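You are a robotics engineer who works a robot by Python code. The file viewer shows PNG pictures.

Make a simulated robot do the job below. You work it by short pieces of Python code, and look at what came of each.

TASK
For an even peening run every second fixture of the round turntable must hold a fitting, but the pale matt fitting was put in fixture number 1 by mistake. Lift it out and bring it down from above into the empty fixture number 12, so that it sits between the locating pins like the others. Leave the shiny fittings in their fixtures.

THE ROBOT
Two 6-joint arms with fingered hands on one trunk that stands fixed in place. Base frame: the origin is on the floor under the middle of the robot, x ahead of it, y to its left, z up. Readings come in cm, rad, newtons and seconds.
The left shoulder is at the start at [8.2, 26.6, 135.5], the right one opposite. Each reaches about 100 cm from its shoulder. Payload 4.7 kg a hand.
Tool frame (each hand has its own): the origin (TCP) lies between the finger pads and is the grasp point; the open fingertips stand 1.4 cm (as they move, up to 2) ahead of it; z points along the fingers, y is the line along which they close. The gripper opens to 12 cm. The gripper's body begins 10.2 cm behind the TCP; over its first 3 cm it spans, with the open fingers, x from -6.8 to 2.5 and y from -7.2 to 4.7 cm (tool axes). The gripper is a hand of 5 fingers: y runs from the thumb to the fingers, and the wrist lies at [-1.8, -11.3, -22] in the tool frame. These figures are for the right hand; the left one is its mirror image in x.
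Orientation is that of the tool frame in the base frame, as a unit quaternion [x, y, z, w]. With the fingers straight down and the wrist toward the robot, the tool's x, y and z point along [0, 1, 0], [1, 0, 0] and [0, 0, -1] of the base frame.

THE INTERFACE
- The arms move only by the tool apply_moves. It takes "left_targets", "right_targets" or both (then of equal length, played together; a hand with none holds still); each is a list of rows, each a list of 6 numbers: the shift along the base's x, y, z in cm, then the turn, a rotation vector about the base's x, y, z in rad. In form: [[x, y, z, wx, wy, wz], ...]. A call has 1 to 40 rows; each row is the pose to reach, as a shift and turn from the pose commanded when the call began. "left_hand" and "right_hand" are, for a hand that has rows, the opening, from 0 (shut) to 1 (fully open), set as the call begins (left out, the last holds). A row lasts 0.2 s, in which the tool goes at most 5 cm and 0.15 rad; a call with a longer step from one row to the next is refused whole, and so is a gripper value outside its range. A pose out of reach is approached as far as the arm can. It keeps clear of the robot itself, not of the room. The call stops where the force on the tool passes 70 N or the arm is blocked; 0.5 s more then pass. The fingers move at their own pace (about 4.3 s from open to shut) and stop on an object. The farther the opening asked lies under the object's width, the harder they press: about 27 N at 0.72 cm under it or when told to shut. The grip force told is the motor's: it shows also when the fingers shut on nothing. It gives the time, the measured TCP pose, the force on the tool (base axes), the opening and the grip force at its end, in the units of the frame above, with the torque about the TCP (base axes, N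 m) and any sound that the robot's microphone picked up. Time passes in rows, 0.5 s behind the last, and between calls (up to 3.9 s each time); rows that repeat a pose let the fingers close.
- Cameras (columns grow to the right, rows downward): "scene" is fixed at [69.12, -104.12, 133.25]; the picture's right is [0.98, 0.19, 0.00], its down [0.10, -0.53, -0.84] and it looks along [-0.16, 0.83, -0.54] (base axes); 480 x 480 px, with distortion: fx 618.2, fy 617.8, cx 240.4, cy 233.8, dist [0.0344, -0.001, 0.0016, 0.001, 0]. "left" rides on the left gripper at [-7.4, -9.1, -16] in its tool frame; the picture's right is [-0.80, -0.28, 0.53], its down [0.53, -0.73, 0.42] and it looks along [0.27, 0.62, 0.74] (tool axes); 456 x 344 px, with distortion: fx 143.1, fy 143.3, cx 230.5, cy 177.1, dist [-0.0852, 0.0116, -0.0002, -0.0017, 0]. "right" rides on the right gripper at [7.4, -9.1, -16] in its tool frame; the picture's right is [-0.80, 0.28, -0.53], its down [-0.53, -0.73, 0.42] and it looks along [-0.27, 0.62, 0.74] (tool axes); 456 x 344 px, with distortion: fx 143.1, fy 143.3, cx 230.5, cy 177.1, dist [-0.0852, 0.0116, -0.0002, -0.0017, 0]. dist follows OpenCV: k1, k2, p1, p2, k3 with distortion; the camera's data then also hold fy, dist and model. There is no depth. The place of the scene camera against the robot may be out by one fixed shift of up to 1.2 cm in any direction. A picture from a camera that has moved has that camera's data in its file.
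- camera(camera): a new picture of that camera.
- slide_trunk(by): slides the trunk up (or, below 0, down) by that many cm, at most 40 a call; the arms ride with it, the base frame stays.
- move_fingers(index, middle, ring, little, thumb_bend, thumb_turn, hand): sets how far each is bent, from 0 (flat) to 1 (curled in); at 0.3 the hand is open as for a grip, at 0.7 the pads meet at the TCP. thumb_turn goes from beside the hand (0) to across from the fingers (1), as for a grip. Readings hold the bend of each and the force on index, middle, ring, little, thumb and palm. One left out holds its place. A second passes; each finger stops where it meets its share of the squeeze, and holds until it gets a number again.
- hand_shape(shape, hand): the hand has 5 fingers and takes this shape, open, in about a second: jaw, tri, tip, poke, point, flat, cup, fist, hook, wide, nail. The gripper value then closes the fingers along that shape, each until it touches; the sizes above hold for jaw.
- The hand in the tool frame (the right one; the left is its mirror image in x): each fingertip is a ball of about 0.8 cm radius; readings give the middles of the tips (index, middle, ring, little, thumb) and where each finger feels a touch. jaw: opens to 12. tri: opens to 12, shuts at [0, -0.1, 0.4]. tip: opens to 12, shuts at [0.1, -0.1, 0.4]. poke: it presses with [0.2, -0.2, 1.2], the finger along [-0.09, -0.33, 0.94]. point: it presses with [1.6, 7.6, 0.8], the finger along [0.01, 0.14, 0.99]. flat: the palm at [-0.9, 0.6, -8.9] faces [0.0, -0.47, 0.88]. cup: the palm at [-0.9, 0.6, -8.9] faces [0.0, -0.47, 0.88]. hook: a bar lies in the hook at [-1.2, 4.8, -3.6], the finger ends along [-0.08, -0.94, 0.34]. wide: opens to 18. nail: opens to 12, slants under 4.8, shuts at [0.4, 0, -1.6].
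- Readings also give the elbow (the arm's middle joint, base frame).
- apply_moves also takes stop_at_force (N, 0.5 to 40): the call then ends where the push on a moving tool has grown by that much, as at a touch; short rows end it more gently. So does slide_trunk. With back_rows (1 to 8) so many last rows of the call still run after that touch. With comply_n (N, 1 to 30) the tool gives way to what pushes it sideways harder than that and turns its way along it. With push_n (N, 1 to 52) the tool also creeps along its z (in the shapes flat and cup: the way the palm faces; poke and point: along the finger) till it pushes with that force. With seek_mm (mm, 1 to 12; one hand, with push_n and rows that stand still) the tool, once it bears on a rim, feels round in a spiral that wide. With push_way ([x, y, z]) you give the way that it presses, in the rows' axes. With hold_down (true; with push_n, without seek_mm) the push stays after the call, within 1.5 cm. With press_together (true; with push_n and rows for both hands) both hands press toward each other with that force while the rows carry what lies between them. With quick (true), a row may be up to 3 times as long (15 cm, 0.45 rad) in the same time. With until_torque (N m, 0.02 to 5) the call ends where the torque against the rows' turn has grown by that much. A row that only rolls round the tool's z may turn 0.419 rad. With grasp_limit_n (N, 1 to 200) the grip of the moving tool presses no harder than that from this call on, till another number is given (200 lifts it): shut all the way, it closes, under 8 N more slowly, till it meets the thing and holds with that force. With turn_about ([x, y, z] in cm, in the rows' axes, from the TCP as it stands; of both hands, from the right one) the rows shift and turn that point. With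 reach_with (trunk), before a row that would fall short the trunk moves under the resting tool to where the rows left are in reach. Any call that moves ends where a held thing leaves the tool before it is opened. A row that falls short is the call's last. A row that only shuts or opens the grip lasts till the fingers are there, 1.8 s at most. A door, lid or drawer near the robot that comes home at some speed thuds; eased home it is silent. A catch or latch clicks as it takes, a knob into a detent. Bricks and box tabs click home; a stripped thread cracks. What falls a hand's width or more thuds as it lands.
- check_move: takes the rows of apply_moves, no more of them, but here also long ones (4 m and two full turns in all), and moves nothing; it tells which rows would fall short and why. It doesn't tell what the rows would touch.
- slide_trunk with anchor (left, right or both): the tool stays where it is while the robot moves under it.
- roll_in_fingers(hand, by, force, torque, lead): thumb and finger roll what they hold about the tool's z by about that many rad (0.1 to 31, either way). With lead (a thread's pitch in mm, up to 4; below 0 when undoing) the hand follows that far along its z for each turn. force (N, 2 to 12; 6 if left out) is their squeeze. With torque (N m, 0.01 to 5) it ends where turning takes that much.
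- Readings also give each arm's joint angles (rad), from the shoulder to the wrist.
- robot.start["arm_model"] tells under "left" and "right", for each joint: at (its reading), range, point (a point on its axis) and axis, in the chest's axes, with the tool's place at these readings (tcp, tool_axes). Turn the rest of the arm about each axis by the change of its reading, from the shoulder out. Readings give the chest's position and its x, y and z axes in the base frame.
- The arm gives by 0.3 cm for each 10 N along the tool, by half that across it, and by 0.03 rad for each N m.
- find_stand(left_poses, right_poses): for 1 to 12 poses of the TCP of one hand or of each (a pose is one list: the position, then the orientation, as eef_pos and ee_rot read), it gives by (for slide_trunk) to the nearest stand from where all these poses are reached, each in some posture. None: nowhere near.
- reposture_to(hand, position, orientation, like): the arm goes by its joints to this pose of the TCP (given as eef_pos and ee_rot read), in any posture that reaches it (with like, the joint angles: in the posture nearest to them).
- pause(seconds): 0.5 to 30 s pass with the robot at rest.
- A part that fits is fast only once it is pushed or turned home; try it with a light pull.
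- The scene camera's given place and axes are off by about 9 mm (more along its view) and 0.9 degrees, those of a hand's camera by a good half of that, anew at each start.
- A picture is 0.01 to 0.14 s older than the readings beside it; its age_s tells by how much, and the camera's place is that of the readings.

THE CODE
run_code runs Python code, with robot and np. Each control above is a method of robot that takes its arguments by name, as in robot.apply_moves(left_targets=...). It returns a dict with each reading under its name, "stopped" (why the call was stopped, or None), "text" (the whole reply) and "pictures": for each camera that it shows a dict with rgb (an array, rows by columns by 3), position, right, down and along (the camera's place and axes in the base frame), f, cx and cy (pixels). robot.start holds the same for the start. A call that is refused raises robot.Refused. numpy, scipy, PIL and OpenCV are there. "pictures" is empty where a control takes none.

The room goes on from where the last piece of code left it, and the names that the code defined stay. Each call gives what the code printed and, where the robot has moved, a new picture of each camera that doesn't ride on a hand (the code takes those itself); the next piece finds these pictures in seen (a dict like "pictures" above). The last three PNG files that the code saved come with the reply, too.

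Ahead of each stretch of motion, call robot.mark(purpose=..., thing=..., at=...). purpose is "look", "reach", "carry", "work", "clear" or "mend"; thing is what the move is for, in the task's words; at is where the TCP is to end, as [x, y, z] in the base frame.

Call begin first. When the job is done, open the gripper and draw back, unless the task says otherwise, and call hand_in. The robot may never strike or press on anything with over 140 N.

Request:
begin()

```text
The code runs in /workdir/runs/start0.
time_s: 0.0
left_eef_pos: [72.88, 26.44, 95.15]
left_ee_rot: [0.707, 0.707, 0.0, -0.001]
left_force: [0.3, 0.3, 0.3]
left_torque: [-0.01, -0.01, -0.02]
left_grip_width: 11.99
left_grasp_force: 0.0
left_shape: jaw
left_bend: [0.3, 0.3, 0.3, 0.3, 0.3, 0.97]
left_finger forces: [0.0, 0.0, 0.0, 0.0, 0.0, 0.0]
left_fingertips: [[-0.74, 6.8, 0.46], [1.34, 6.8, 0.48], [3.3, 6.95, -0.08], [5.12, 6.74, -2.16], [0.02, -6.92, 0.33]]
left_joint angles: [0.546, 0.216, 0.0, 1.663, 0.155, -1.541, 0.171]
left_elbow: [32.88, 33.73, 101.14]
right_eef_pos: [46.07, -49.86, 111.11]
right_ee_rot: [0.706, 0.708, 0.0, -0.001]
right_force: [0.7, -0.3, -0.1]
right_torque: [0.0, 0.0, 0.0]
right_grip_width: 12.0
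right_grasp_force: 0.1
right_shape: jaw
right_bend: [0.3, 0.3, 0.3, 0.3, 0.3, 0.97]
right_finger forces: [0.0, 0.0, 0.0, 0.0, 0.1, 0.1]
right_fingertips: [[0.7, 6.79, 0.43], [-1.23, 6.82, 0.46], [-3.28, 6.78, 0.04], [-5.09, 6.72, -2.24], [-0.09, -6.93, 0.24]]
right_joint angles: [-0.349, 1.908, 0.0, 2.309, 0.939, -0.67, 1.122]
right_elbow: [9.63, -67.3, 148.23]
trunk travel left (down, up): [-82.9, 11.1]
chest position: [0.43, -0.19, 135.17]
chest axes: [[1.0, 0.0002, -0.0034], [-0.0002, 1.0, 0.0014], [0.0034, -0.0014, 1.0]]
at 0 s; pictures: scene
```

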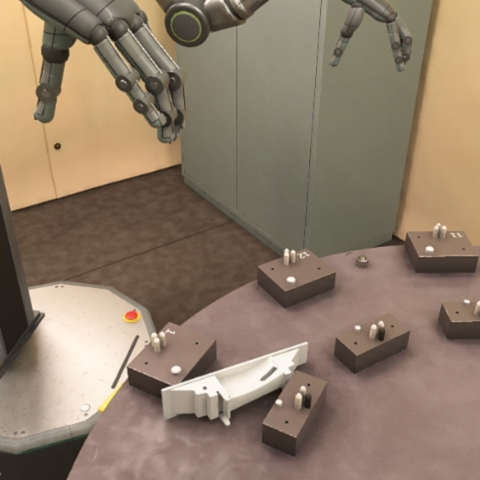

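```python
from PIL import Image
import cv2
print(robot.start.keys())
P={}
for c in ['scene','left','right']:
    r=robot.camera(camera=c)
    p=r['pictures'][c]; P[c]=p
    print(c,{k:v for k,v in p.items() if k!='rgb'})
    im=Image.fromarray(p['rgb']); im.resize((im.width*2,im.height*2),Image.LANCZOS).save(f'{c}.png')
print(robot.start['arm_model'])
```

```text
dict_keys(['stopped', 'text', 'time_s', 'left_eef_pos', 'left_ee_rot', 'left_force', 'left_torque', 'left_grip_width', 'left_grasp_force', 'left_shape', 'left_bend', 'left_finger forces', 'left_fingertips', 'left_joint angles', 'left_elbow', 'right_eef_pos', 'right_ee_rot', 'right_force', 'right_torque', 'right_grip_width', 'right_grasp_force', 'right_shape', 'right_bend', 'right_finger forces', 'right_fingertips', 'right_joint angles', 'right_elbow', 'trunk travel left (down, up)', 'chest position', 'chest axes', 'pictures', 'arm_model'])
scene {'position': array([  69.12, -104.12,  133.25]), 'right': array([0.9822, 0.1877, 0.    ]), 'down': array([ 0.1014, -0.5308, -0.8414]), 'along': array([-0.158 ,  0.8265, -0.5404]), 'f': 618.2, 'cx': 240.4, 'cy': 233.8, 'fy': 617.8, 'dist': array([ 0.0344, -0.001 ,  0.0016,  0.001 ,  0.    ]), 'model': 'radial', 'age_s': 0.093}
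left {'position': array([ 63.75,  19.21, 111.2 ]), 'right': array([-0.2789, -0.8041, -0.5251]), 'down': array([-0.7344,  0.5309, -0.423 ]), 'along': array([ 0.6189,  0.2676, -0.7385]), 'f': 143.1, 'cx': 230.5, 'cy': 177.1, 'fy': 143.3, 'dist': array([-0.0852,  0.0116, -0.0002, -0.0017,  0.    ]), 'model': 'radial', 'age_s': 0.037}
right {'position': array([ 36.97, -42.52, 126.95]), 'right': array([ 0.2813, -0.8045,  0.5232]), 'down': array([-0.733 , -0.532 , -0.4239]), 'along': array([ 0.6194, -0.2642, -0.7394]), 'f': 143.1, 'cx': 230.5, 'cy': 177.1, 'fy': 143.3, 'dist': array([-0.0852,  0.0116, -0.0002, -0.0017,  0.    ]), 'model': 'radial', 'age_s': 0.018}
{'left': {'at': [0.54646, 0.21694, 0.0, 1.6626, 0.15568, -1.54113, 0.17052], 'range': [[-1.15192, 2.96706], [-0.40143, 2.56563], [0.0, 0.0], [0.03491, 2.51327], [-2.86234, 2.86234], [-2.00713, 2.00713], [-3.00197, 3.00197]], 'point': [[6.54, 19.32, 0.03], [7.7, 26.78, 0.33], [14.37, 28.97, -10.38], [32.69, 33.59, -33.76], [42.99, 32.35, -30.32], [60.75, 28.62, -17.59], [64.09, 28.62, -21.97]], 'axis': [[0.001, -0.9558, -0.2941], [0.8527, -0.1528, 0.4995], [0.0, 0.0, 0.0], [-0.0424, -0.9733, -0.2255], [-0.8014, 0.1679, -0.5741], [-0.1344, -0.9858, -0.1007], [-0.6064, 0.0014, 0.7951]], 'slides': [False, False, False, False, False, False, False], 'tcp': [72.23, 26.8, -39.55], 'tool_axes': [[-0.0006, 1.0, -0.0022], [1.0, 0.0006, 0.0058], [0.0058, -0.0022, -1.0]]}, 'right': {'at': [-0.34854, 1.90852, 0.0, 2.30925, 0.93829, -0.67073, 1.12225], 'range': [[-1.15192, 2.96706], [-0.40143, 2.56563], [0.0, 0.0], [0.03491, 2.51327], [-2.86234, 2.86234], [-2.00713, 2.00713], [-3.00197, 3.00197]], 'point': [[6.54, -18.93, 0.08], [5.78, -26.45, 0.22], [5.93, -38.54, 4.45], [9.33, -67.07, 13.29], [18.59, -63.71, 8.56], [33.84, -51.28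, -1.67], [37.17, -51.29, -6.05]], 'axis': [[-0.001, -0.9549, 0.2969], [-0.941, 0.1014, 0.3229], [0.0, 0.0, 0.0], [0.3383, 0.3148, 0.8868], [0.688, 0.5603, -0.4613], [0.7178, -0.4318, 0.5461], [0.6053, -0.0005, -0.796]], 'slides': [False, False, False, False, False, False, False], 'tcp': [45.28, -49.52, -23.65], 'tool_axes': [[-0.0014, 1.0, -0.0016], [1.0, 0.0014, 0.0044], [0.0044, -0.0016, -1.0]]}}
at 0 s; pictures: scene.png, left.png, right.png
```

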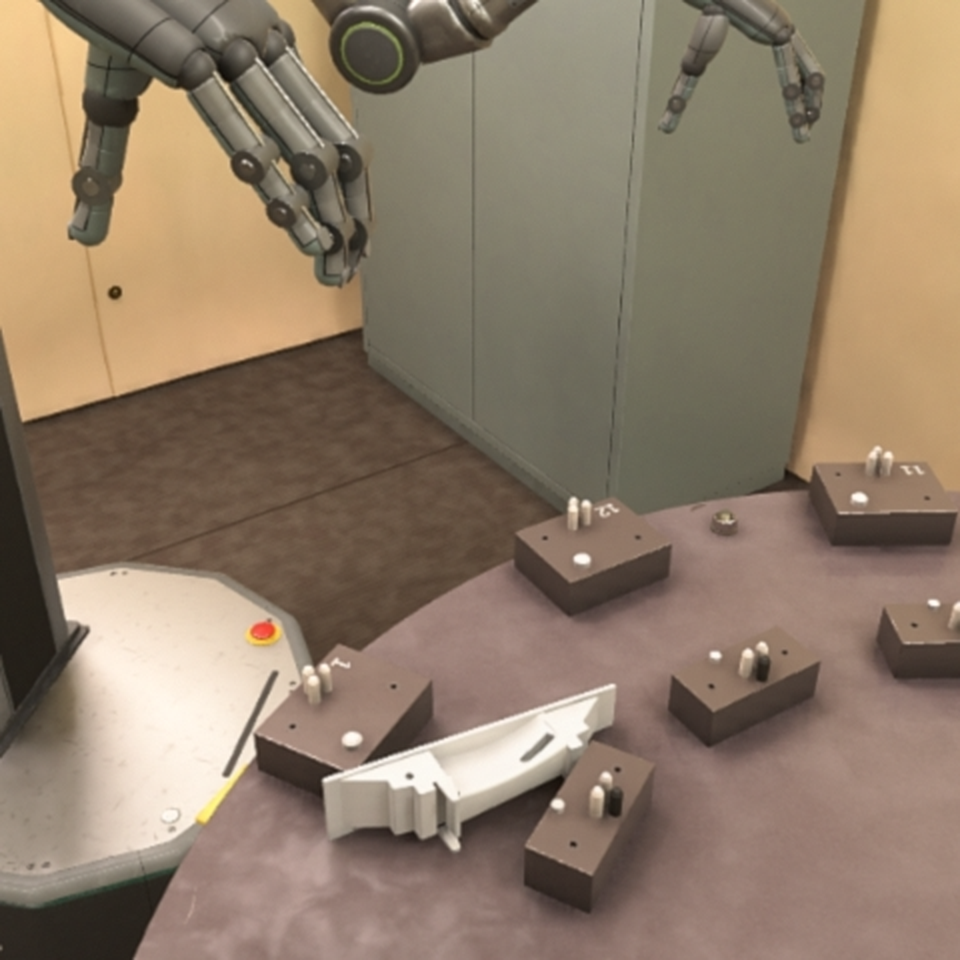

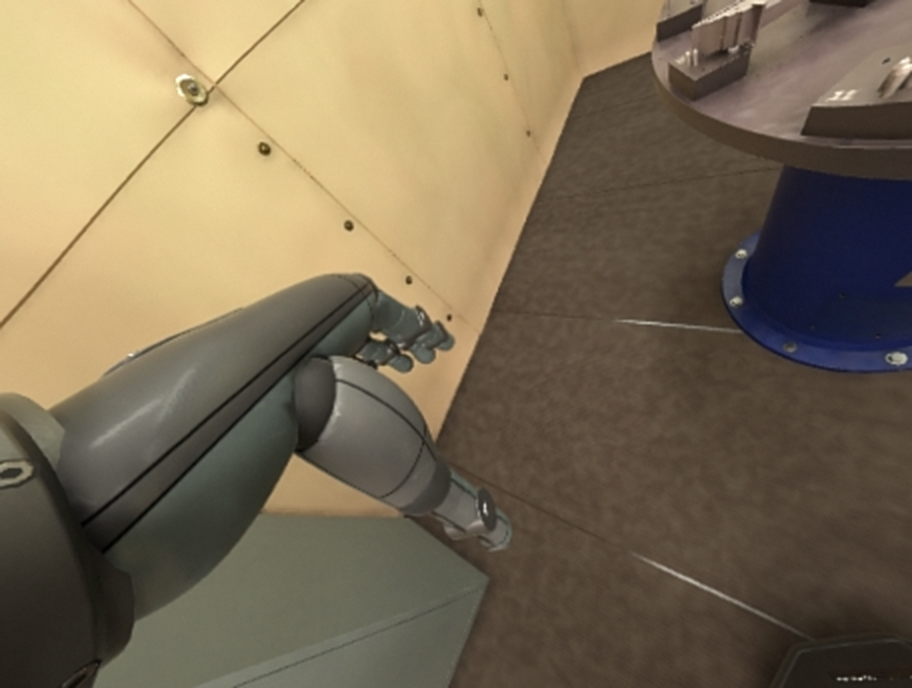

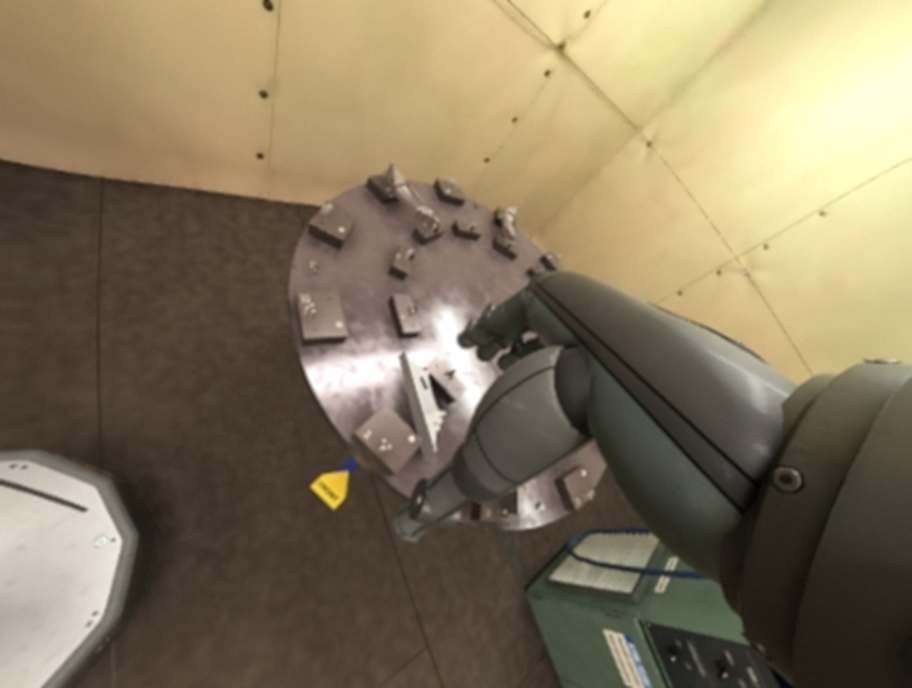

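```python
def crop(p,box,s,name):
    im=Image.fromarray(p['rgb'] if isinstance(p,dict) else p).crop(box); im=im.resize((im.width*s,im.height*s),Image.BICUBIC); im.save(name)
def avg(c,n=8):
    ps=[robot.camera(camera=c)['pictures'][c] for i in range(n)]
    p=dict(ps[-1]); p['rgb']=np.clip(np.mean([q['rgb'].astype(float) for q in ps],0)+.5,0,255).astype(np.uint8); return p
S0=avg('scene');R0=avg('right');L0=avg('left')
crop(S0,(120,300,340,470),5,'a.png')
crop(R0,(135,70,315,270),5,'b.png')
crop(L0,(316,0,456,100),7,'c.png')
```

```text
at 0 s; pictures: a.png, b.png, c.png
```

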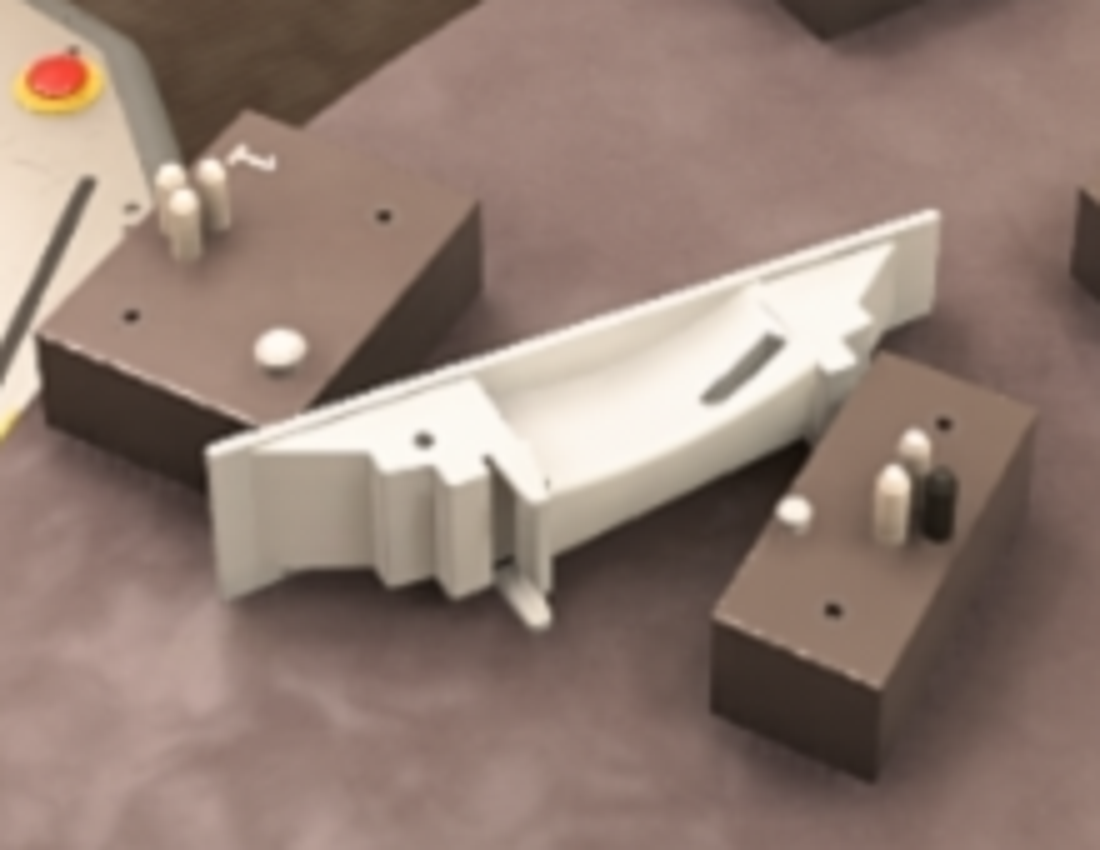

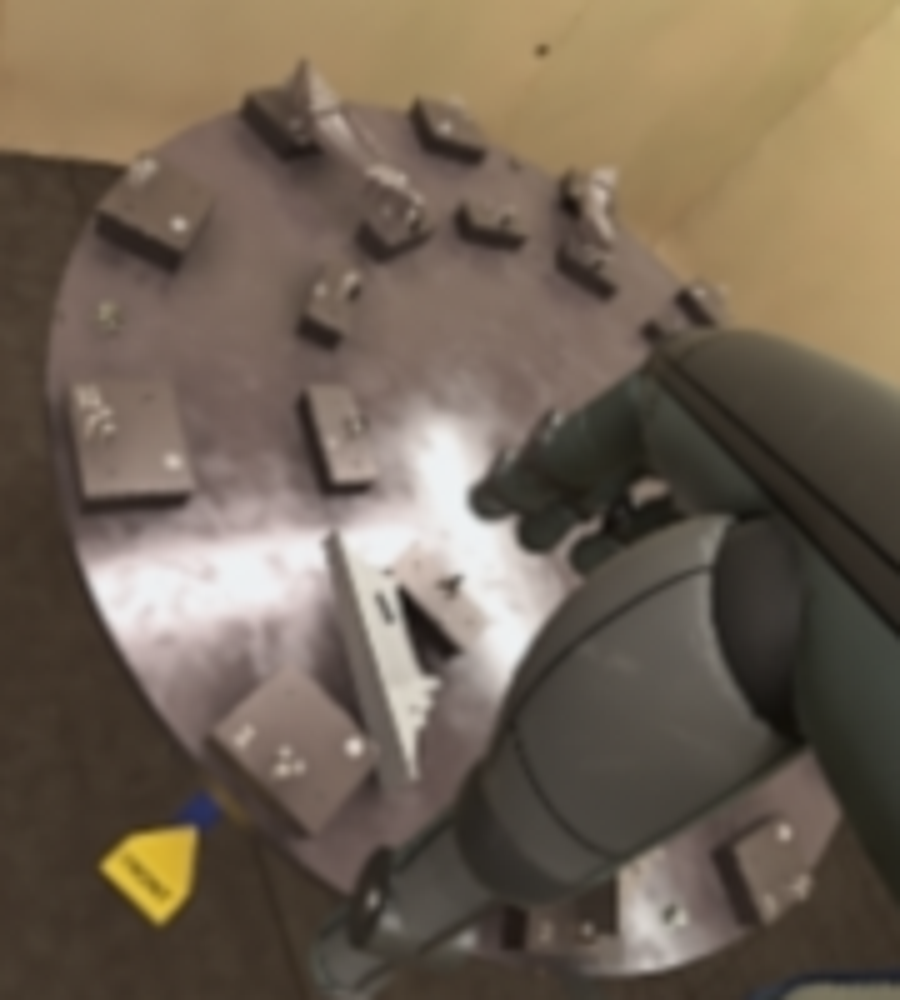

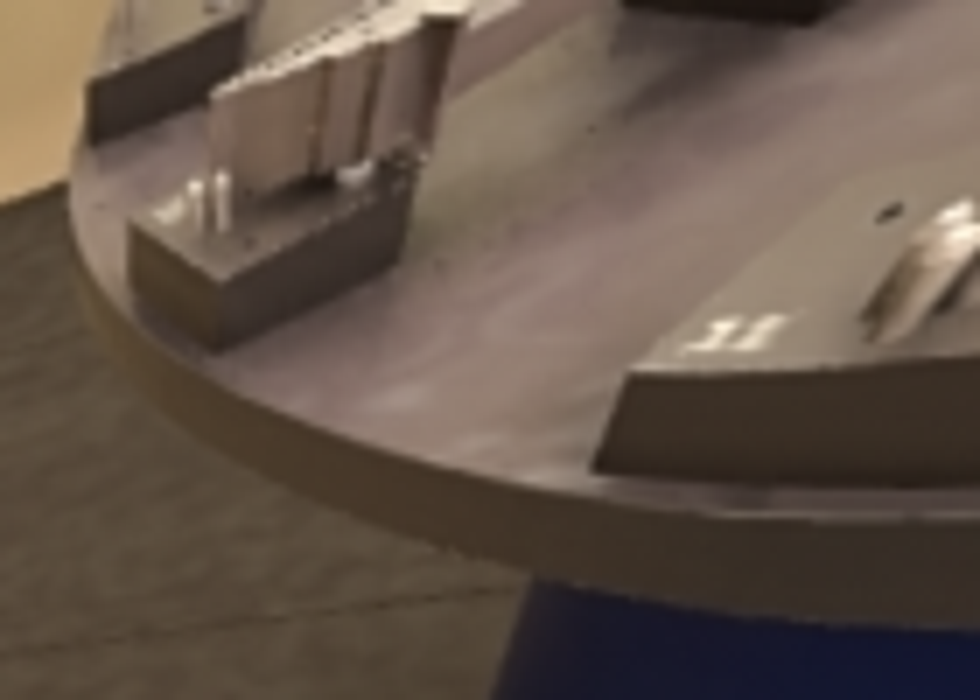

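```python
def Kd(p): return np.array([[p['f'],0,p['cx']],[0,p['fy'],p['cy']],[0,0,1.]]),np.array(p['dist'],float)
def Rc(p):
    M=np.array([p['right'],p['down'],p['along']],float); u,s,v=np.linalg.svd(M); return u@v
def ray(p,uv):
    K,d=Kd(p); n=cv2.undistortPointsIter(np.array(uv,float).reshape(-1,1,2),K,d,None,None,(3,100,1e-10)).reshape(-1,2)
    v=np.c_[n,np.ones(len(n))]@Rc(p); v/=np.linalg.norm(v,axis=1)[:,None]; return v if np.ndim(uv)>1 else v[0]
def proj(p,X):
    X=np.atleast_2d(X); c=(X-p['position'])@Rc(p).T; x=c[:,0]/c[:,2]; y=c[:,1]/c[:,2]
    k1,k2,p1,p2,k3=p['dist']; r2=x*x+y*y; f=1+k1*r2+k2*r2**2+k3*r2**3
    xd=x*f+2*p1*x*y+p2*(r2+2*x*x); yd=y*f+p1*(r2+2*y*y)+2*p2*x*y
    return np.c_[p['f']*xd+p['cx'],p['fy']*yd+p['cy']]
def onz(p,uv,z):
    v=ray(p,uv); return p['position']+v*((z-p['position'][2])/v[...,2])[...,None]
def tri(obs):
    A=np.zeros((3,3));b=np.zeros(3)
    for p,uv in obs:
        v=ray(p,uv);M=np.eye(3)-np.outer(v,v);A+=M;b+=M@p['position']
    X=np.linalg.solve(A,b); return X,[np.round(proj(p,X)[0]-uv,1) for p,uv in obs]
def uc(c,off,s): return np.array(off)+(np.array(c,float)+.5)/s-.5
np.set_printoptions(precision=2,suppress=True,linewidth=150)
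A=lambda *c: uc(c,(120,300),5); B=lambda *c: uc(c,(135,70),5)
for n,a,b in [('btn1',A(280,348),B(354,746)),('c',A(38,333),B(313,835)),('c2',A(247,110),B(212,737)),('btn12',np.array([290.7,279.8]),B(173,461)),('btn11',np.array([429.5,249]),B(178,223)),('fitR',A(937,210),B(335,533)),('fitL',A(210,450),B(415,780))]:
    print(n,*tri([(S0,a),(R0,b)]))
crop(S0,(245,235,425,385),6,'a.png')
crop(S0,(390,210,480,350),7,'b.png')
crop(R0,(175,75,275,135),10,'c.png')
```

```text
btn1 [ 52.88 -55.6   82.73] [array([ 4.3, -1.6]), array([0. , 1.6])]
c [ 47.03 -55.6   82.03] [array([ 3.8, -1. ]), array([0. , 1.5])]
c2 [ 49.52 -47.32  82.13] [array([ 2.9, -1.1]), array([-0. ,  1.3])]
btn12 [ 63.75 -36.1   82.82] [array([ 4.7, -3.6]), array([-0.2,  2.4])]
btn11 [ 82.67 -24.75  83.06] [array([ 4.3, -5. ]), array([-0.3,  2.4])]
fitR [ 66.75 -47.83  82.24] [array([ 2. , -1.3]), array([-0.1,  0.8])]
fitL [ 52.51 -59.93  83.85] [array([ 3.3, -1.1]), array([0.1, 1.2])]
at 0 s; pictures: a.png, b.png, c.png
```

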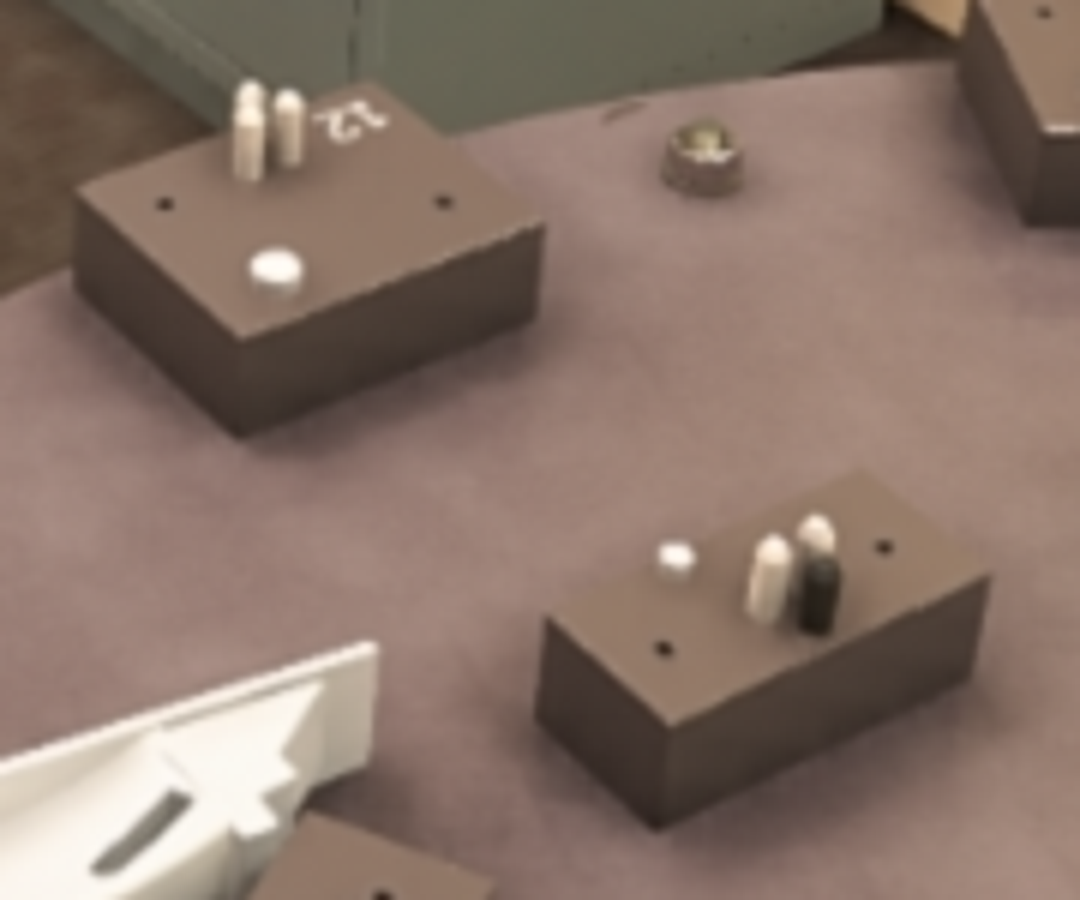

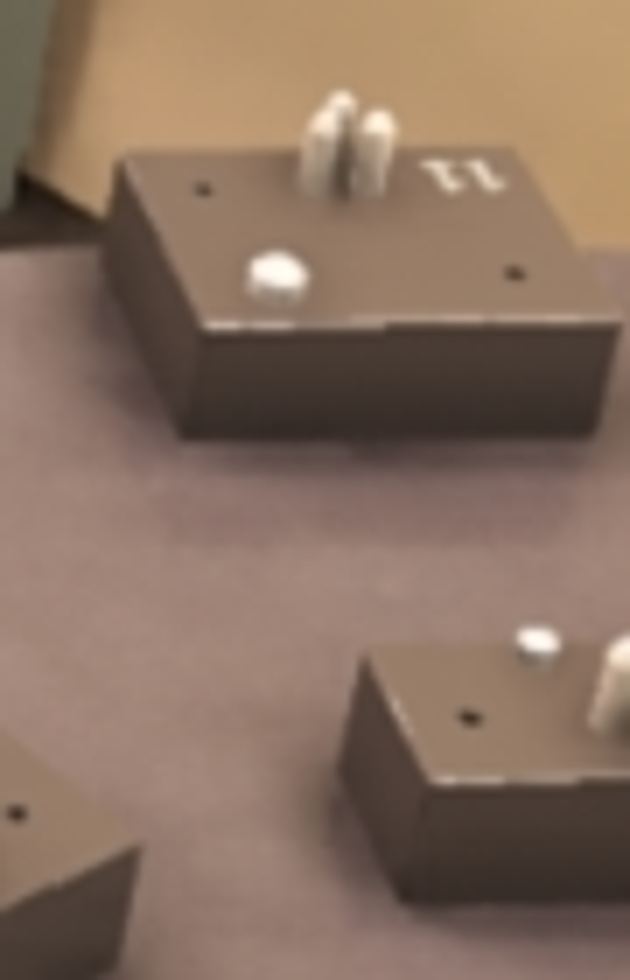

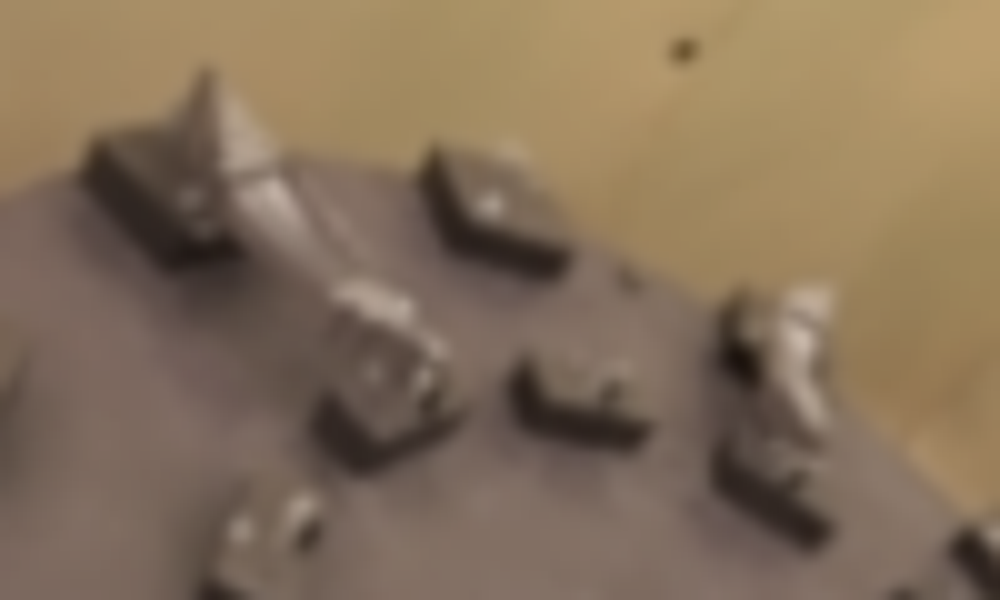

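```python
from scipy.optimize import least_squares
from scipy.spatial.transform import Rotation as Rot
F1=dict(oa=(131,316),ob=(383,215),obt=(280,347),oe=(171,172),o1=(184,197),o2=(211,167),c1=(38,333),c2=(247,110),c3=(480,202),c1b=(42,425),c3b=(483,290),
 ia=(833,610),ib=(943,423),ibt=(794,511),i1=(893,472),i2=(914,438),ie=(940,475),d1=(712,612),d2=(880,350),d3=(1037,408),d4=(882,685),d1b=(712,708),d4b=(877,782))
F12=dict(oa=(165,204),ob=(443,202),obt=(276,267),oe=(250,89),o1=(248,113),o2=(289,98),c1=(76,189),c2=(374,81),c3=(546,220),c4=(243,339),c1b=(75,280),c4b=(240,437),c3b=(538,316),
 ia=(664,649),ib=(883,547),ibt=(676,555),i1=(773,545),i2=(816,525),ie=(823,558),d1=(545,612),d2=(859,469),d3=(991,573),d4=(669,727),d1b=(536,716),d4b=(657,829),d3b=(973,674))
F11=dict(oa=(203,189),ob=(514,273),obt=(277,271),oe=(343,100),o1=(324,120),o2=(379,120),c1=(119,152),c2=(514,148),c3=(621,320),c4=(203,327),c4b=(180,438),c3b=(594,435),c1b=(100,255),
 ia=(470,717),ibt=(537,639),d1=(362,648),d4=(431,781),d1b=(339,770),d4b=(402,902))
obsS=[(1,k,uc(v,(120,300),5)) for k,v in F1.items()]+[(0,k,uc(v,(245,235),6)) for k,v in F12.items()]+[(-1,k,uc(v,(390,210),7)) for k,v in F11.items()]
names=['oa','ob','obt','oe','o1','o2','c1','c2','c3','c4','ia','ib','ibt','i1','i2','ie','d1','d2','d3','d4']
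def zgrp(k):
    if k in('obt',):return 1
    if k=='ibt':return 2
    if k in('oe','o1','o2'):return 3
    if k in('ie','i1','i2'):return 4
    if len(k)==3 and k[2]=='b':return 5
    if k[0] in 'id': return 6
    return 0
def Rz(a): return Rot.from_rotvec([0,0,a]).as_matrix()
def adj(p,dr,dt):
    q=dict(p); M=Rc(p)@Rot.from_rotvec(dr).as_matrix().T; q['right'],q['down'],q['along']=M; q['position']=p['position']+dt; return q
def model(x,f,k):
    C=x[0:3];th=x[3]; zs=np.r_[0,x[4:10]]; xy=x[10:50].reshape(-1,2)
    kk=k[:2] if zgrp(k)==5 else k
    return C+Rz(th+f*np.pi/6)@np.r_[xy[names.index(kk)],zs[zgrp(k)]]
C0=np.array([87,-62,82.2]);th0=np.radians(130)
xy0=[(Rz(-th0)@(onz(S0,uc(F12[k],(245,235),6),82.2)-C0))[:2] for k in names]
x0=np.r_[C0,th0,.4,.4,2,2,-3,0,np.ravel(xy0),0,0]
def res(x):
    q=adj(S0,np.r_[x[50:52],0],0)
    r=[proj(q,model(x,f,k))[0]-uv for f,k,uv in obsS]
    xy=x[10:50].reshape(-1,2)
    return np.r_[np.ravel(r),(x[2]-82.2)*100,(xy[names.index('c1')][0]-xy[names.index('c2')][0]+xy[names.index('d4')][0]-xy[names.index('d3')][0])*100]
s=least_squares(res,x0);x=s.x;xS=x
print(np.sqrt(np.mean(s.fun**2)),x[:3],np.degrees(x[3]),x[4:10],np.degrees(x[50:]))
for k,v in zip(names,x[10:50].reshape(-1,2)):print(k,v,model(x,0,k))
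crop(S0,(155,360,245,435),12,'a.png')
crop(S0,(230,335,320,410),12,'b.png')
crop(R0,(185,168,240,235),14,'c.png')
```

```text
0.23877510932903043 [ 93.96 -66.09  82.2 ] 132.65666704606105 [ 0.51  0.51  1.78  1.87 -2.83  0.05] [ 0.11 -0.15]
oa [46.47  2.85] [ 60.38 -33.85  82.2 ]
ob [43.12 -2.76] [ 66.78 -32.51  82.2 ]
obt [42.58  2.48] [ 63.29 -36.45  82.71]
oe [47.23 -0.07] [ 62.01 -31.31  83.98]
o1 [46.45  0.54] [ 62.09 -32.3   83.98]
o2 [46.46 -0.63] [ 62.94 -31.49  83.98]
c1 [48.09  4.31] [ 58.21 -33.64  82.2 ]
c2 [48.08 -4.43] [ 64.65 -27.73  82.2 ]
c3 [41.28 -4.33] [ 69.18 -32.8   82.2 ]
c4 [41.31  4.28] [ 62.82 -38.61  82.2 ]
ia [28.69  2.95] [ 72.36 -46.99  82.25]
ib [28.68 -2.93] [ 76.68 -43.01  82.25]
ibt [30.35  1.27] [ 72.46 -44.63  82.71]
i1 [28.48  0.53] [ 74.28 -45.51  84.07]
i2 [28.47 -0.58] [ 75.1  -44.76  84.07]
ie [27.6   0.06] [ 75.22 -45.83  84.07]
d1 [30.78  4.23] [ 70.   -46.31  82.25]
d2 [30.8  -4.28] [ 76.24 -40.53  82.25]
d3 [27.   -4.33] [ 78.85 -43.3   82.25]
d4 [26.99  4.23] [ 72.57 -49.11  82.25]
at 0 s; pictures: a.png, b.png, c.png
```

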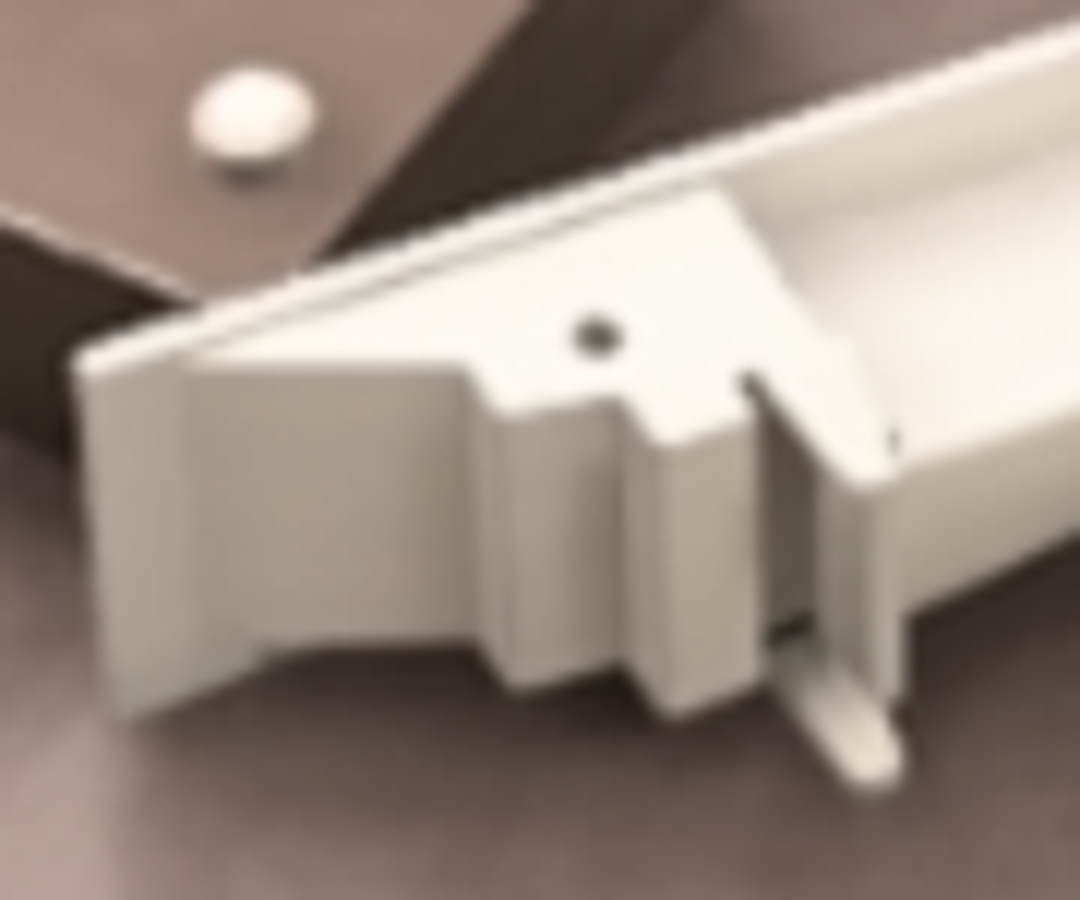

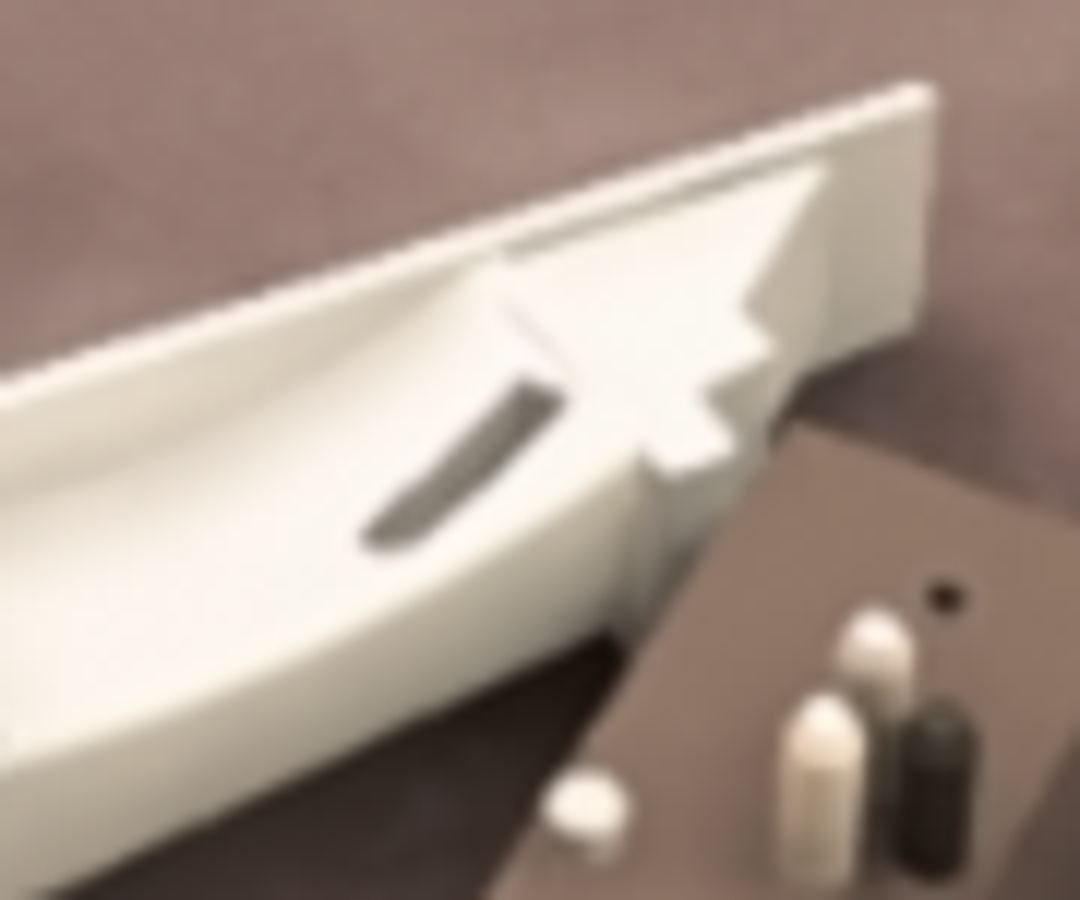

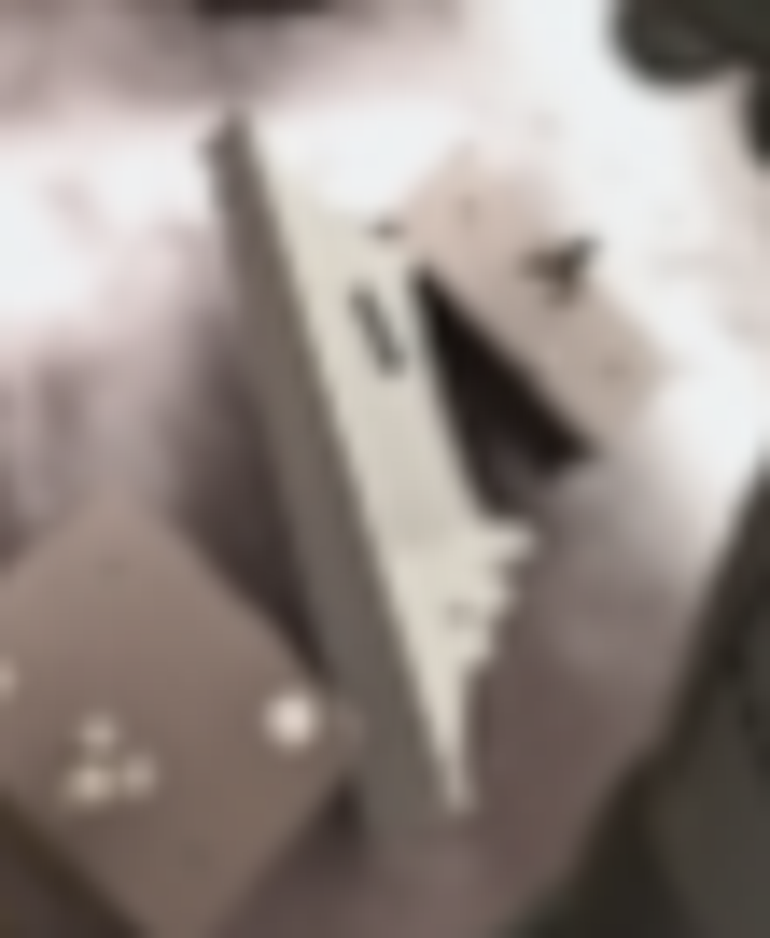

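```python
Sq=adj(S0,np.r_[xS[50:52],0],0); zt=82.2-2.83
a_=lambda *c: uc(c,(155,360),12); b_=lambda *c: uc(c,(230,335),12)
P2=onz(Sq,a_(125,725),zt);Q2=onz(Sq,b_(917,325),zt)
u=(P2-Q2);L=np.linalg.norm(u);u/=L;print(P2,Q2,L,np.degrees(np.arctan2(u[1],u[0])))
O=(P2+Q2)/2
def onplane(p,uv,X0,n):
    v=ray(p,uv);return p['position']+v*((X0-p['position'])@n)/(v@n)
for roll in [0,4,8]:
    Rf=np.c_[u,np.cross([0,0,1],u),[0,0,1]]@Rot.from_rotvec([-np.radians(roll),0,0]).as_matrix()
    print('roll',roll)
    for n,uv in [('P1',a_(85,375)),('Q1',b_(937,100)),('P3',a_(183,368)),('P3b',a_(205,648)),('P11',a_(718,190)),('Q3',b_(828,165)),('Q10',b_(492,258))]:
        print(n,(onplane(Sq,uv,O,Rf[:,1])-O)@Rf)
Rf0=np.c_[u,np.cross([0,0,1],u),[0,0,1]]
for k in ['c1','c2','c3','c4','d1','d2','d3','d4','ibt','obt','i1','i2']: print(k,(model(xS,1,k)-O)@Rf0)
def Rtool(phi,tx=0,ty=0):
    return Rz(np.radians(phi))@np.array([[0,1,0],[1,0,0],[0,0,-1.]])@Rot.from_euler('XY',[tx,ty],degrees=True).as_matrix()
def pose(p,R): return list(map(float,p))+list(map(float,Rot.from_matrix(R).as_quat()))
for a,b in [(130,42),(-50,-138)]:
    print(a,robot.find_stand(right_poses=[pose([59,-56,81],Rtool(a)),pose([59,-56,90],Rtool(a)),pose([67,-39,84],Rtool(b)),pose([67,-39,90],Rtool(b))])['text'])
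```

```text
[ 52.46 -60.18  79.37] [ 66.75 -48.31  79.37] 18.578542711390025 -140.27828391056502
roll 0
P1 [ 9.37 -0.    4.54]
Q1 [-9.31  0.    3.04]
P3 [ 8.46 -0.    4.16]
P3b [ 8.46 -0.    0.56]
P11 [ 3.14 -0.    3.74]
Q3 [-8.04  0.    2.74]
Q10 [-4.13 -0.    3.29]
roll 4
P1 [ 9.49 -0.    4.94]
Q1 [-9.14 -0.    3.31]
P3 [ 8.57 -0.    4.53]
P3b [ 8.48 -0.    0.61]
P11 [3.28 0.   4.07]
Q3 [-7.89  0.    2.99]
Q10 [-3.97 -0.    3.58]
roll 8
P1 [9.63 0.   5.44]
Q1 [-8.93  0.    3.66]
P3 [8.71 0.   4.99]
P3b [ 8.5  -0.    0.68]
P11 [ 3.44 -0.    4.49]
Q3 [-7.7  -0.    3.31]
Q10 [-3.78 -0.    3.95]
c1 [10.9  -6.95  2.83]
c2 [  3.56 -11.69   2.83]
c3 [-0.05 -5.93  2.83]
c4 [ 7.19 -1.27  2.83]
d1 [1.42 7.53 2.88]
d2 [-5.71  2.88  2.88]
d3 [-7.81  6.05  2.88]
d4 [-0.64 10.71  2.88]
ibt [-1.29  6.29  3.34]
obt [ 6.37 -3.32  3.34]
i1 [-2.93  7.46  4.7 ]
i2 [-3.87  6.86  4.7 ]
130 by: None
-50 by: None
at 0 s; pictures: scene
```

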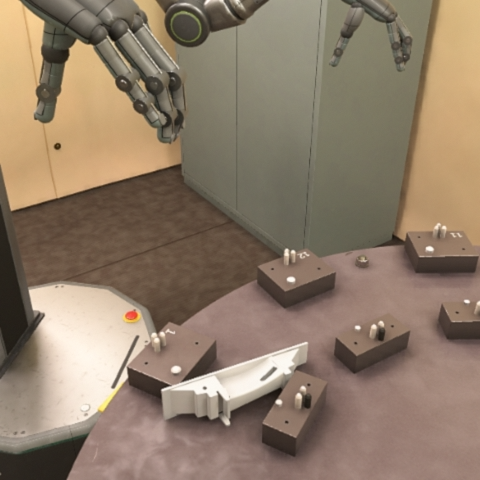

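```python
AM=robot.start['arm_model']
def fk(q,hand='right',full=False):
    m=AM[hand];R=np.eye(3);t=np.zeros(3);pts=[];axs=[]
    for i in range(7):
        a=np.array(m['axis'][i]);p=np.array(m['point'][i]);pts.append(R@p+t);axs.append(R@a)
        if i==2: continue
        Ri=cv2.Rodrigues(a/np.linalg.norm(a)*(q[i]-m['at'][i]))[0]
        t=t+R@(p-Ri@p);R=R@Ri
    T=np.array(m['tool_axes']).T
    o=(R@np.array(m['tcp'])+t,R@T)
    return o+(np.array(pts),np.array(axs)) if full else o
chest0=np.array(robot.start['chest position']);CA=np.array(robot.start['chest axes']).T
def ik(p,R,dz,q0,hand='right',it=60):
    m=AM[hand];lo,hi=np.array(m['range']).T
    pc=CA.T@(np.array(p)-chest0-[0,0,dz]);Rc_=CA.T@R;q=np.array(q0,float)
    for i in range(it):
        t,Rr,pts,axs=fk(q,hand,True)
        e=np.r_[(pc-t)/30,cv2.Rodrigues(Rc_@Rr.T)[0].ravel()]
        if np.linalg.norm(e)<1e-4:break
        J=np.r_[np.cross(axs,t-pts).T/30,axs.T]
        d=J.T@np.linalg.solve(J@J.T+2e-3*np.eye(6),e);d*=min(1,.4/np.abs(d).max())
        q=np.clip(q+d,lo,hi)
    return q,np.linalg.norm(e)
rng=np.random.default_rng(0)
def allik(p,R,dz,hand='right',n=14):
    lo,hi=np.array(AM[hand]['range']).T;out=[]
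    for i in range(n):
        q,e=ik(p,R,dz,AM[hand]['at'] if i==0 else rng.uniform(lo,hi),hand)
        if e<2e-3 and not any(np.abs(q-o).max()<.1 for o in out):out.append(q)
    return out
for nm,p,ph in [('pickA',[59,-56,81],130),('placeA',[67,-39,84],42),('pickB',[59,-56,81],-50),('placeB',[67,-39,84],-138)]:
    print(nm,robot.find_stand(right_poses=[pose(p,Rtool(ph))])['text'],'left',robot.find_stand(left_poses=[pose(p,Rtool(ph))])['text'])
    for dz in [0,-10,-20,-30,-40]:
        print('  ',dz,allik(p,Rtool(ph),dz))
```

```text
pickA by: None left by: None
   0 []
   -10 []
   -20 []
   -30 []
   -40 []
placeA by: -10.0 left by: None
   0 [array([ 0.4 ,  0.52,  0.  ,  1.34,  0.94, -1.27, -0.75]), array([ 0.4 ,  0.52,  0.  ,  1.34, -2.2 ,  1.27,  2.39])]
   -10 [array([ 0.45,  0.61,  0.  ,  1.53,  0.99, -1.43, -0.57]), array([ 0.45,  0.61,  0.  ,  1.53, -2.15,  1.43,  2.57])]
   -20 [array([ 0.55,  0.71,  0.  ,  1.64,  1.08, -1.56, -0.42]), array([ 0.55,  0.71,  0.  ,  1.64, -2.06,  1.56,  2.73])]
   -30 [array([ 0.68,  0.81,  0.  ,  1.68,  1.18, -1.67, -0.29]), array([ 0.68,  0.81,  0.  ,  1.68, -1.96,  1.67,  2.85])]
   -40 [array([ 0.86,  0.87,  0.  ,  1.65, -1.87,  1.79,  2.94]), array([ 0.86,  0.87,  0.  ,  1.65,  1.27, -1.79, -0.2 ])]
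pickB by: 0.0 left by: None
   0 [array([ 0.17,  0.55,  0.  ,  1.58,  0.04, -1.36,  0.94])]
   -10 [array([ 0.22,  0.67,  0.  ,  1.78,  0.16, -1.6 ,  0.97])]
   -20 [array([ 0.31,  0.82,  0.  ,  1.91,  0.32, -1.8 ,  1.02]), array([ 0.31,  0.82,  0.  ,  1.91, -2.83,  1.8 , -2.12])]
   -30 [array([ 0.44,  0.96,  0.  ,  1.97,  0.49, -1.96,  1.07]), array([ 0.44,  0.96,  0.  ,  1.97, -2.65,  1.97, -2.07])]
   -40 []
placeB by: None left by: None
   0 []
   -10 []
   -20 []
   -30 []
   -40 []
at 0 s; pictures: scene
```

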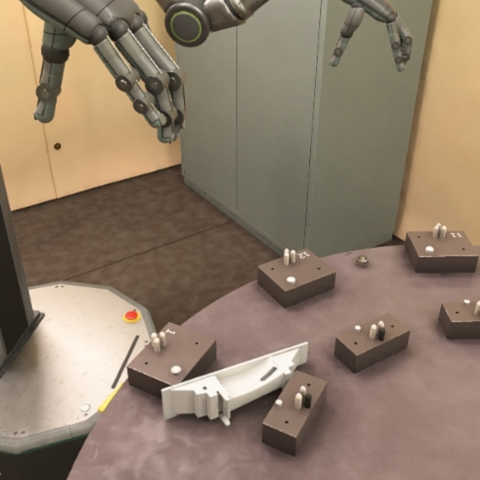

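```python
import time
t0=time.time()
lo,hi=np.array(AM['right']['range']).T
def marg(q): return np.delete(np.minimum(q-lo,hi-q),2).min()
seedsA=[[.6,.6,0,1.0,1.5,-1.5,-1.8],[.6,.6,0,1.0,.8,-1.5,-1.8],[.6,.6,0,1.0,-2.2,1.5,1.3]]
seedsB=[[.8,.2,0,.8,-.6,-1.5,2.2],[.8,.2,0,.8,2.5,1.5,-1]]
for nm,p,ph,seeds,tys in [('pickA',[60,-56,81],130,seedsA[1:2],[0,-15,-25,-35,-45]),('placeB',[67,-39,84],-138,seedsB[:1],[0,15,25,35,45])]:
  for tx in [0,10,20]:
    for ty in tys:
        R=Rtool(ph,tx,ty);w=R@[-1.8,-11.3,-22]
        o=[]
        for dz in [10,0,-10,-20,-30]:
            q,e=ik(p,R,dz,seeds[0])
            if e<2e-3:o.append((dz,np.delete(q,2)))
        print(nm,tx,ty,w,*o,sep=' ')
print(time.time()-t0)
```

```text
pickA 0 0 [ 8.64 -7.5  22.  ]
pickA 0 -15 [  4.23 -11.2   21.72]
pickA 0 -25 [  1.39 -13.58  20.7 ] (-10, array([ 0.61,  0.82,  0.76,  1.37, -1.95, -2.68]))
pickA 0 -35 [ -1.27 -15.82  19.05] (-10, array([ 0.55,  0.85,  0.75,  1.53, -1.89, -2.79])) (-20, array([ 0.55,  0.96,  0.98,  1.7 , -1.95, -2.55])) (-30, array([ 0.61,  1.05,  1.08,  1.83, -2.  , -2.37]))
pickA 0 -45 [ -3.68 -17.84  16.83] (-10, array([ 0.52,  0.86,  0.7 ,  1.67, -1.85, -2.94])) (-20, array([ 0.49,  0.98,  0.97,  1.84, -1.87, -2.69])) (-30, array([ 0.53,  1.09,  1.09,  1.97, -1.9 , -2.5 ]))
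pickA 10 0 [ 6.08 -4.44 23.63] (0, array([ 0.69,  0.63,  0.62,  0.8 , -1.83, -2.59]))
pickA 10 -15 [ 1.7  -8.18 23.35] (0, array([ 0.57,  0.7 ,  0.75,  1.06, -1.77, -2.69])) (-10, array([ 0.54,  0.8 ,  1.04,  1.21, -1.93, -2.47]))
pickA 10 -25 [ -1.03 -10.7   22.35] (0, array([ 0.51,  0.74,  0.77,  1.23, -1.71, -2.82])) (-10, array([ 0.48,  0.84,  1.05,  1.37, -1.83, -2.58])) (-20, array([ 0.52,  0.95,  1.21,  1.52, -1.92, -2.39]))
pickA 10 -35 [ -3.51 -13.15  20.73] (0, array([ 0.48,  0.76,  0.72,  1.38, -1.66, -2.98])) (-10, array([ 0.43,  0.87,  1.04,  1.52, -1.75, -2.72])) (-20, array([ 0.45,  0.99,  1.2 ,  1.66, -1.81, -2.53])) (-30, array([ 0.53,  1.1 ,  1.28,  1.79, -1.87, -2.38]))
pickA 10 -45 [ -5.67 -15.47  18.54] (-10, array([ 0.39,  0.89,  0.98,  1.67, -1.7 , -2.89])) (-20, array([ 0.39,  1.01,  1.17,  1.81, -1.72, -2.69])) (-30, array([ 0.45,  1.13,  1.27,  1.93, -1.76, -2.53]))
pickA 20 0 [ 3.37 -1.21 24.54] (10, array([ 0.64,  0.54,  0.48,  0.67, -1.5 , -2.65])) (0, array([ 0.54,  0.63,  0.96,  0.76, -1.81, -2.43])) (-10, array([ 0.55,  0.72,  1.19,  0.89, -2.01, -2.28]))
pickA 20 -15 [-0.98 -4.99 24.27] (10, array([ 0.51,  0.6 ,  0.65,  0.92, -1.47, -2.81])) (0, array([ 0.44,  0.7 ,  1.05,  1.01, -1.69, -2.57])) (-10, array([ 0.45,  0.81,  1.27,  1.15, -1.84, -2.39])) (-20, array([ 0.51,  0.92,  1.39,  1.29, -1.95, -2.24]))
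pickA 20 -25 [-3.6  -7.64 23.32] (10, array([ 0.47,  0.64,  0.65,  1.09, -1.42, -2.99])) (0, array([ 0.38,  0.74,  1.05,  1.18, -1.6 , -2.71])) (-10, array([ 0.38,  0.86,  1.28,  1.31, -1.72, -2.51])) (-20, array([ 0.44,  0.98,  1.4 ,  1.45, -1.81, -2.35])) (-30, array([ 0.54,  1.09,  1.46,  1.58, -1.9 , -2.23]))
pickA 20 -35 [ -5.9  -10.31  21.77] (0, array([ 0.34,  0.77,  1.01,  1.35, -1.53, -2.89])) (-10, array([ 0.33,  0.89,  1.25,  1.46, -1.61, -2.67])) (-20, array([ 0.37,  1.02,  1.39,  1.6 , -1.68, -2.51])) (-30, array([ 0.45,  1.14,  1.45,  1.73, -1.74, -2.38]))
pickA 20 -45 [ -7.82 -12.91  19.68] (-10, array([ 0.29,  0.91,  1.19,  1.62, -1.55, -2.87])) (-20, array([ 0.31,  1.05,  1.35,  1.74, -1.58, -2.69])) (-30, array([ 0.38,  1.18,  1.43,  1.87, -1.62, -2.55]))
placeB 0 0 [ 7.19  8.9  22.  ]
placeB 0 15 [ 3.42 13.08 20.78] (10, array([ 0.77,  0.12,  0.55, -0.39, -1.7 ,  2.62]))
placeB 0 25 [ 1.08 15.68 19.18] (10, array([ 0.69,  0.08,  0.66, -0.55, -1.68,  2.72])) (0, array([ 0.63,  0.09,  1.08, -0.6 , -1.97,  2.5 ]))
placeB 0 35 [-1.03 18.03 16.99] (10, array([ 0.64,  0.03,  0.69, -0.71, -1.63,  2.84])) (0, array([ 0.58,  0.04,  1.11, -0.77, -1.89,  2.58]))
placeB 0 45 [-2.86 20.07 14.28] (0, array([ 0.54, -0.01,  1.11, -0.93, -1.8 ,  2.7 ])) (-10, array([ 0.57,  0.  ,  1.37, -1.  , -1.97,  2.45]))
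placeB 10 0 [ 4.23  6.23 23.63] (10, array([ 0.75,  0.23,  0.63, -0.06, -1.72,  2.42]))
placeB 10 15 [ 0.61 10.55 22.43] (10, array([ 0.62,  0.15,  0.87, -0.29, -1.72,  2.57]))
placeB 10 25 [-1.52 13.34 20.85] (10, array([ 0.57,  0.1 ,  0.93, -0.45, -1.67,  2.68])) (0, array([ 0.56,  0.12,  1.25, -0.47, -1.95,  2.53]))
placeB 10 35 [-3.35 15.95 18.69] (10, array([ 0.53,  0.05,  0.94, -0.63, -1.61,  2.82])) (0, array([ 0.51,  0.06,  1.28, -0.65, -1.86,  2.62]))
placeB 10 45 [-4.83 18.29 16.03] (10, array([ 0.52,  0.01,  0.89, -0.8 , -1.54,  2.98])) (0, array([ 0.48,  0.01,  1.26, -0.82, -1.76,  2.73])) (-10, array([ 0.53,  0.03,  1.49, -0.86, -1.95,  2.52]))
placeB 20 0 [ 1.09  3.41 24.54] (10, array([ 0.62,  0.27,  0.88,  0.07, -1.73,  2.4 ]))
placeB 20 15 [-2.37  7.87 23.4 ] (10, array([ 0.52,  0.19,  1.07, -0.16, -1.68,  2.57])) (0, array([ 0.54,  0.23,  1.34, -0.14, -1.97,  2.52]))
placeB 20 25 [-4.3  10.84 21.89] (10, array([ 0.48,  0.13,  1.12, -0.33, -1.62,  2.69])) (0, array([ 0.49,  0.16,  1.4 , -0.32, -1.9 ,  2.59]))
placeB 20 35 [-5.86 13.69 19.83] (10, array([ 0.45,  0.07,  1.12, -0.51, -1.55,  2.82])) (0, array([ 0.45,  0.09,  1.41, -0.51, -1.81,  2.67]))
placeB 20 45 [-7.   16.34 17.29] (10, array([ 0.43,  0.02,  1.06, -0.7 , -1.48,  2.99])) (0, array([ 0.42,  0.03,  1.39, -0.7 , -1.71,  2.78])) (-10, array([ 0.48,  0.05,  1.6 , -0.72, -1.93,  2.61]))
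0.8162918090820312
at 0 s; pictures: none, as the robot has not moved
```

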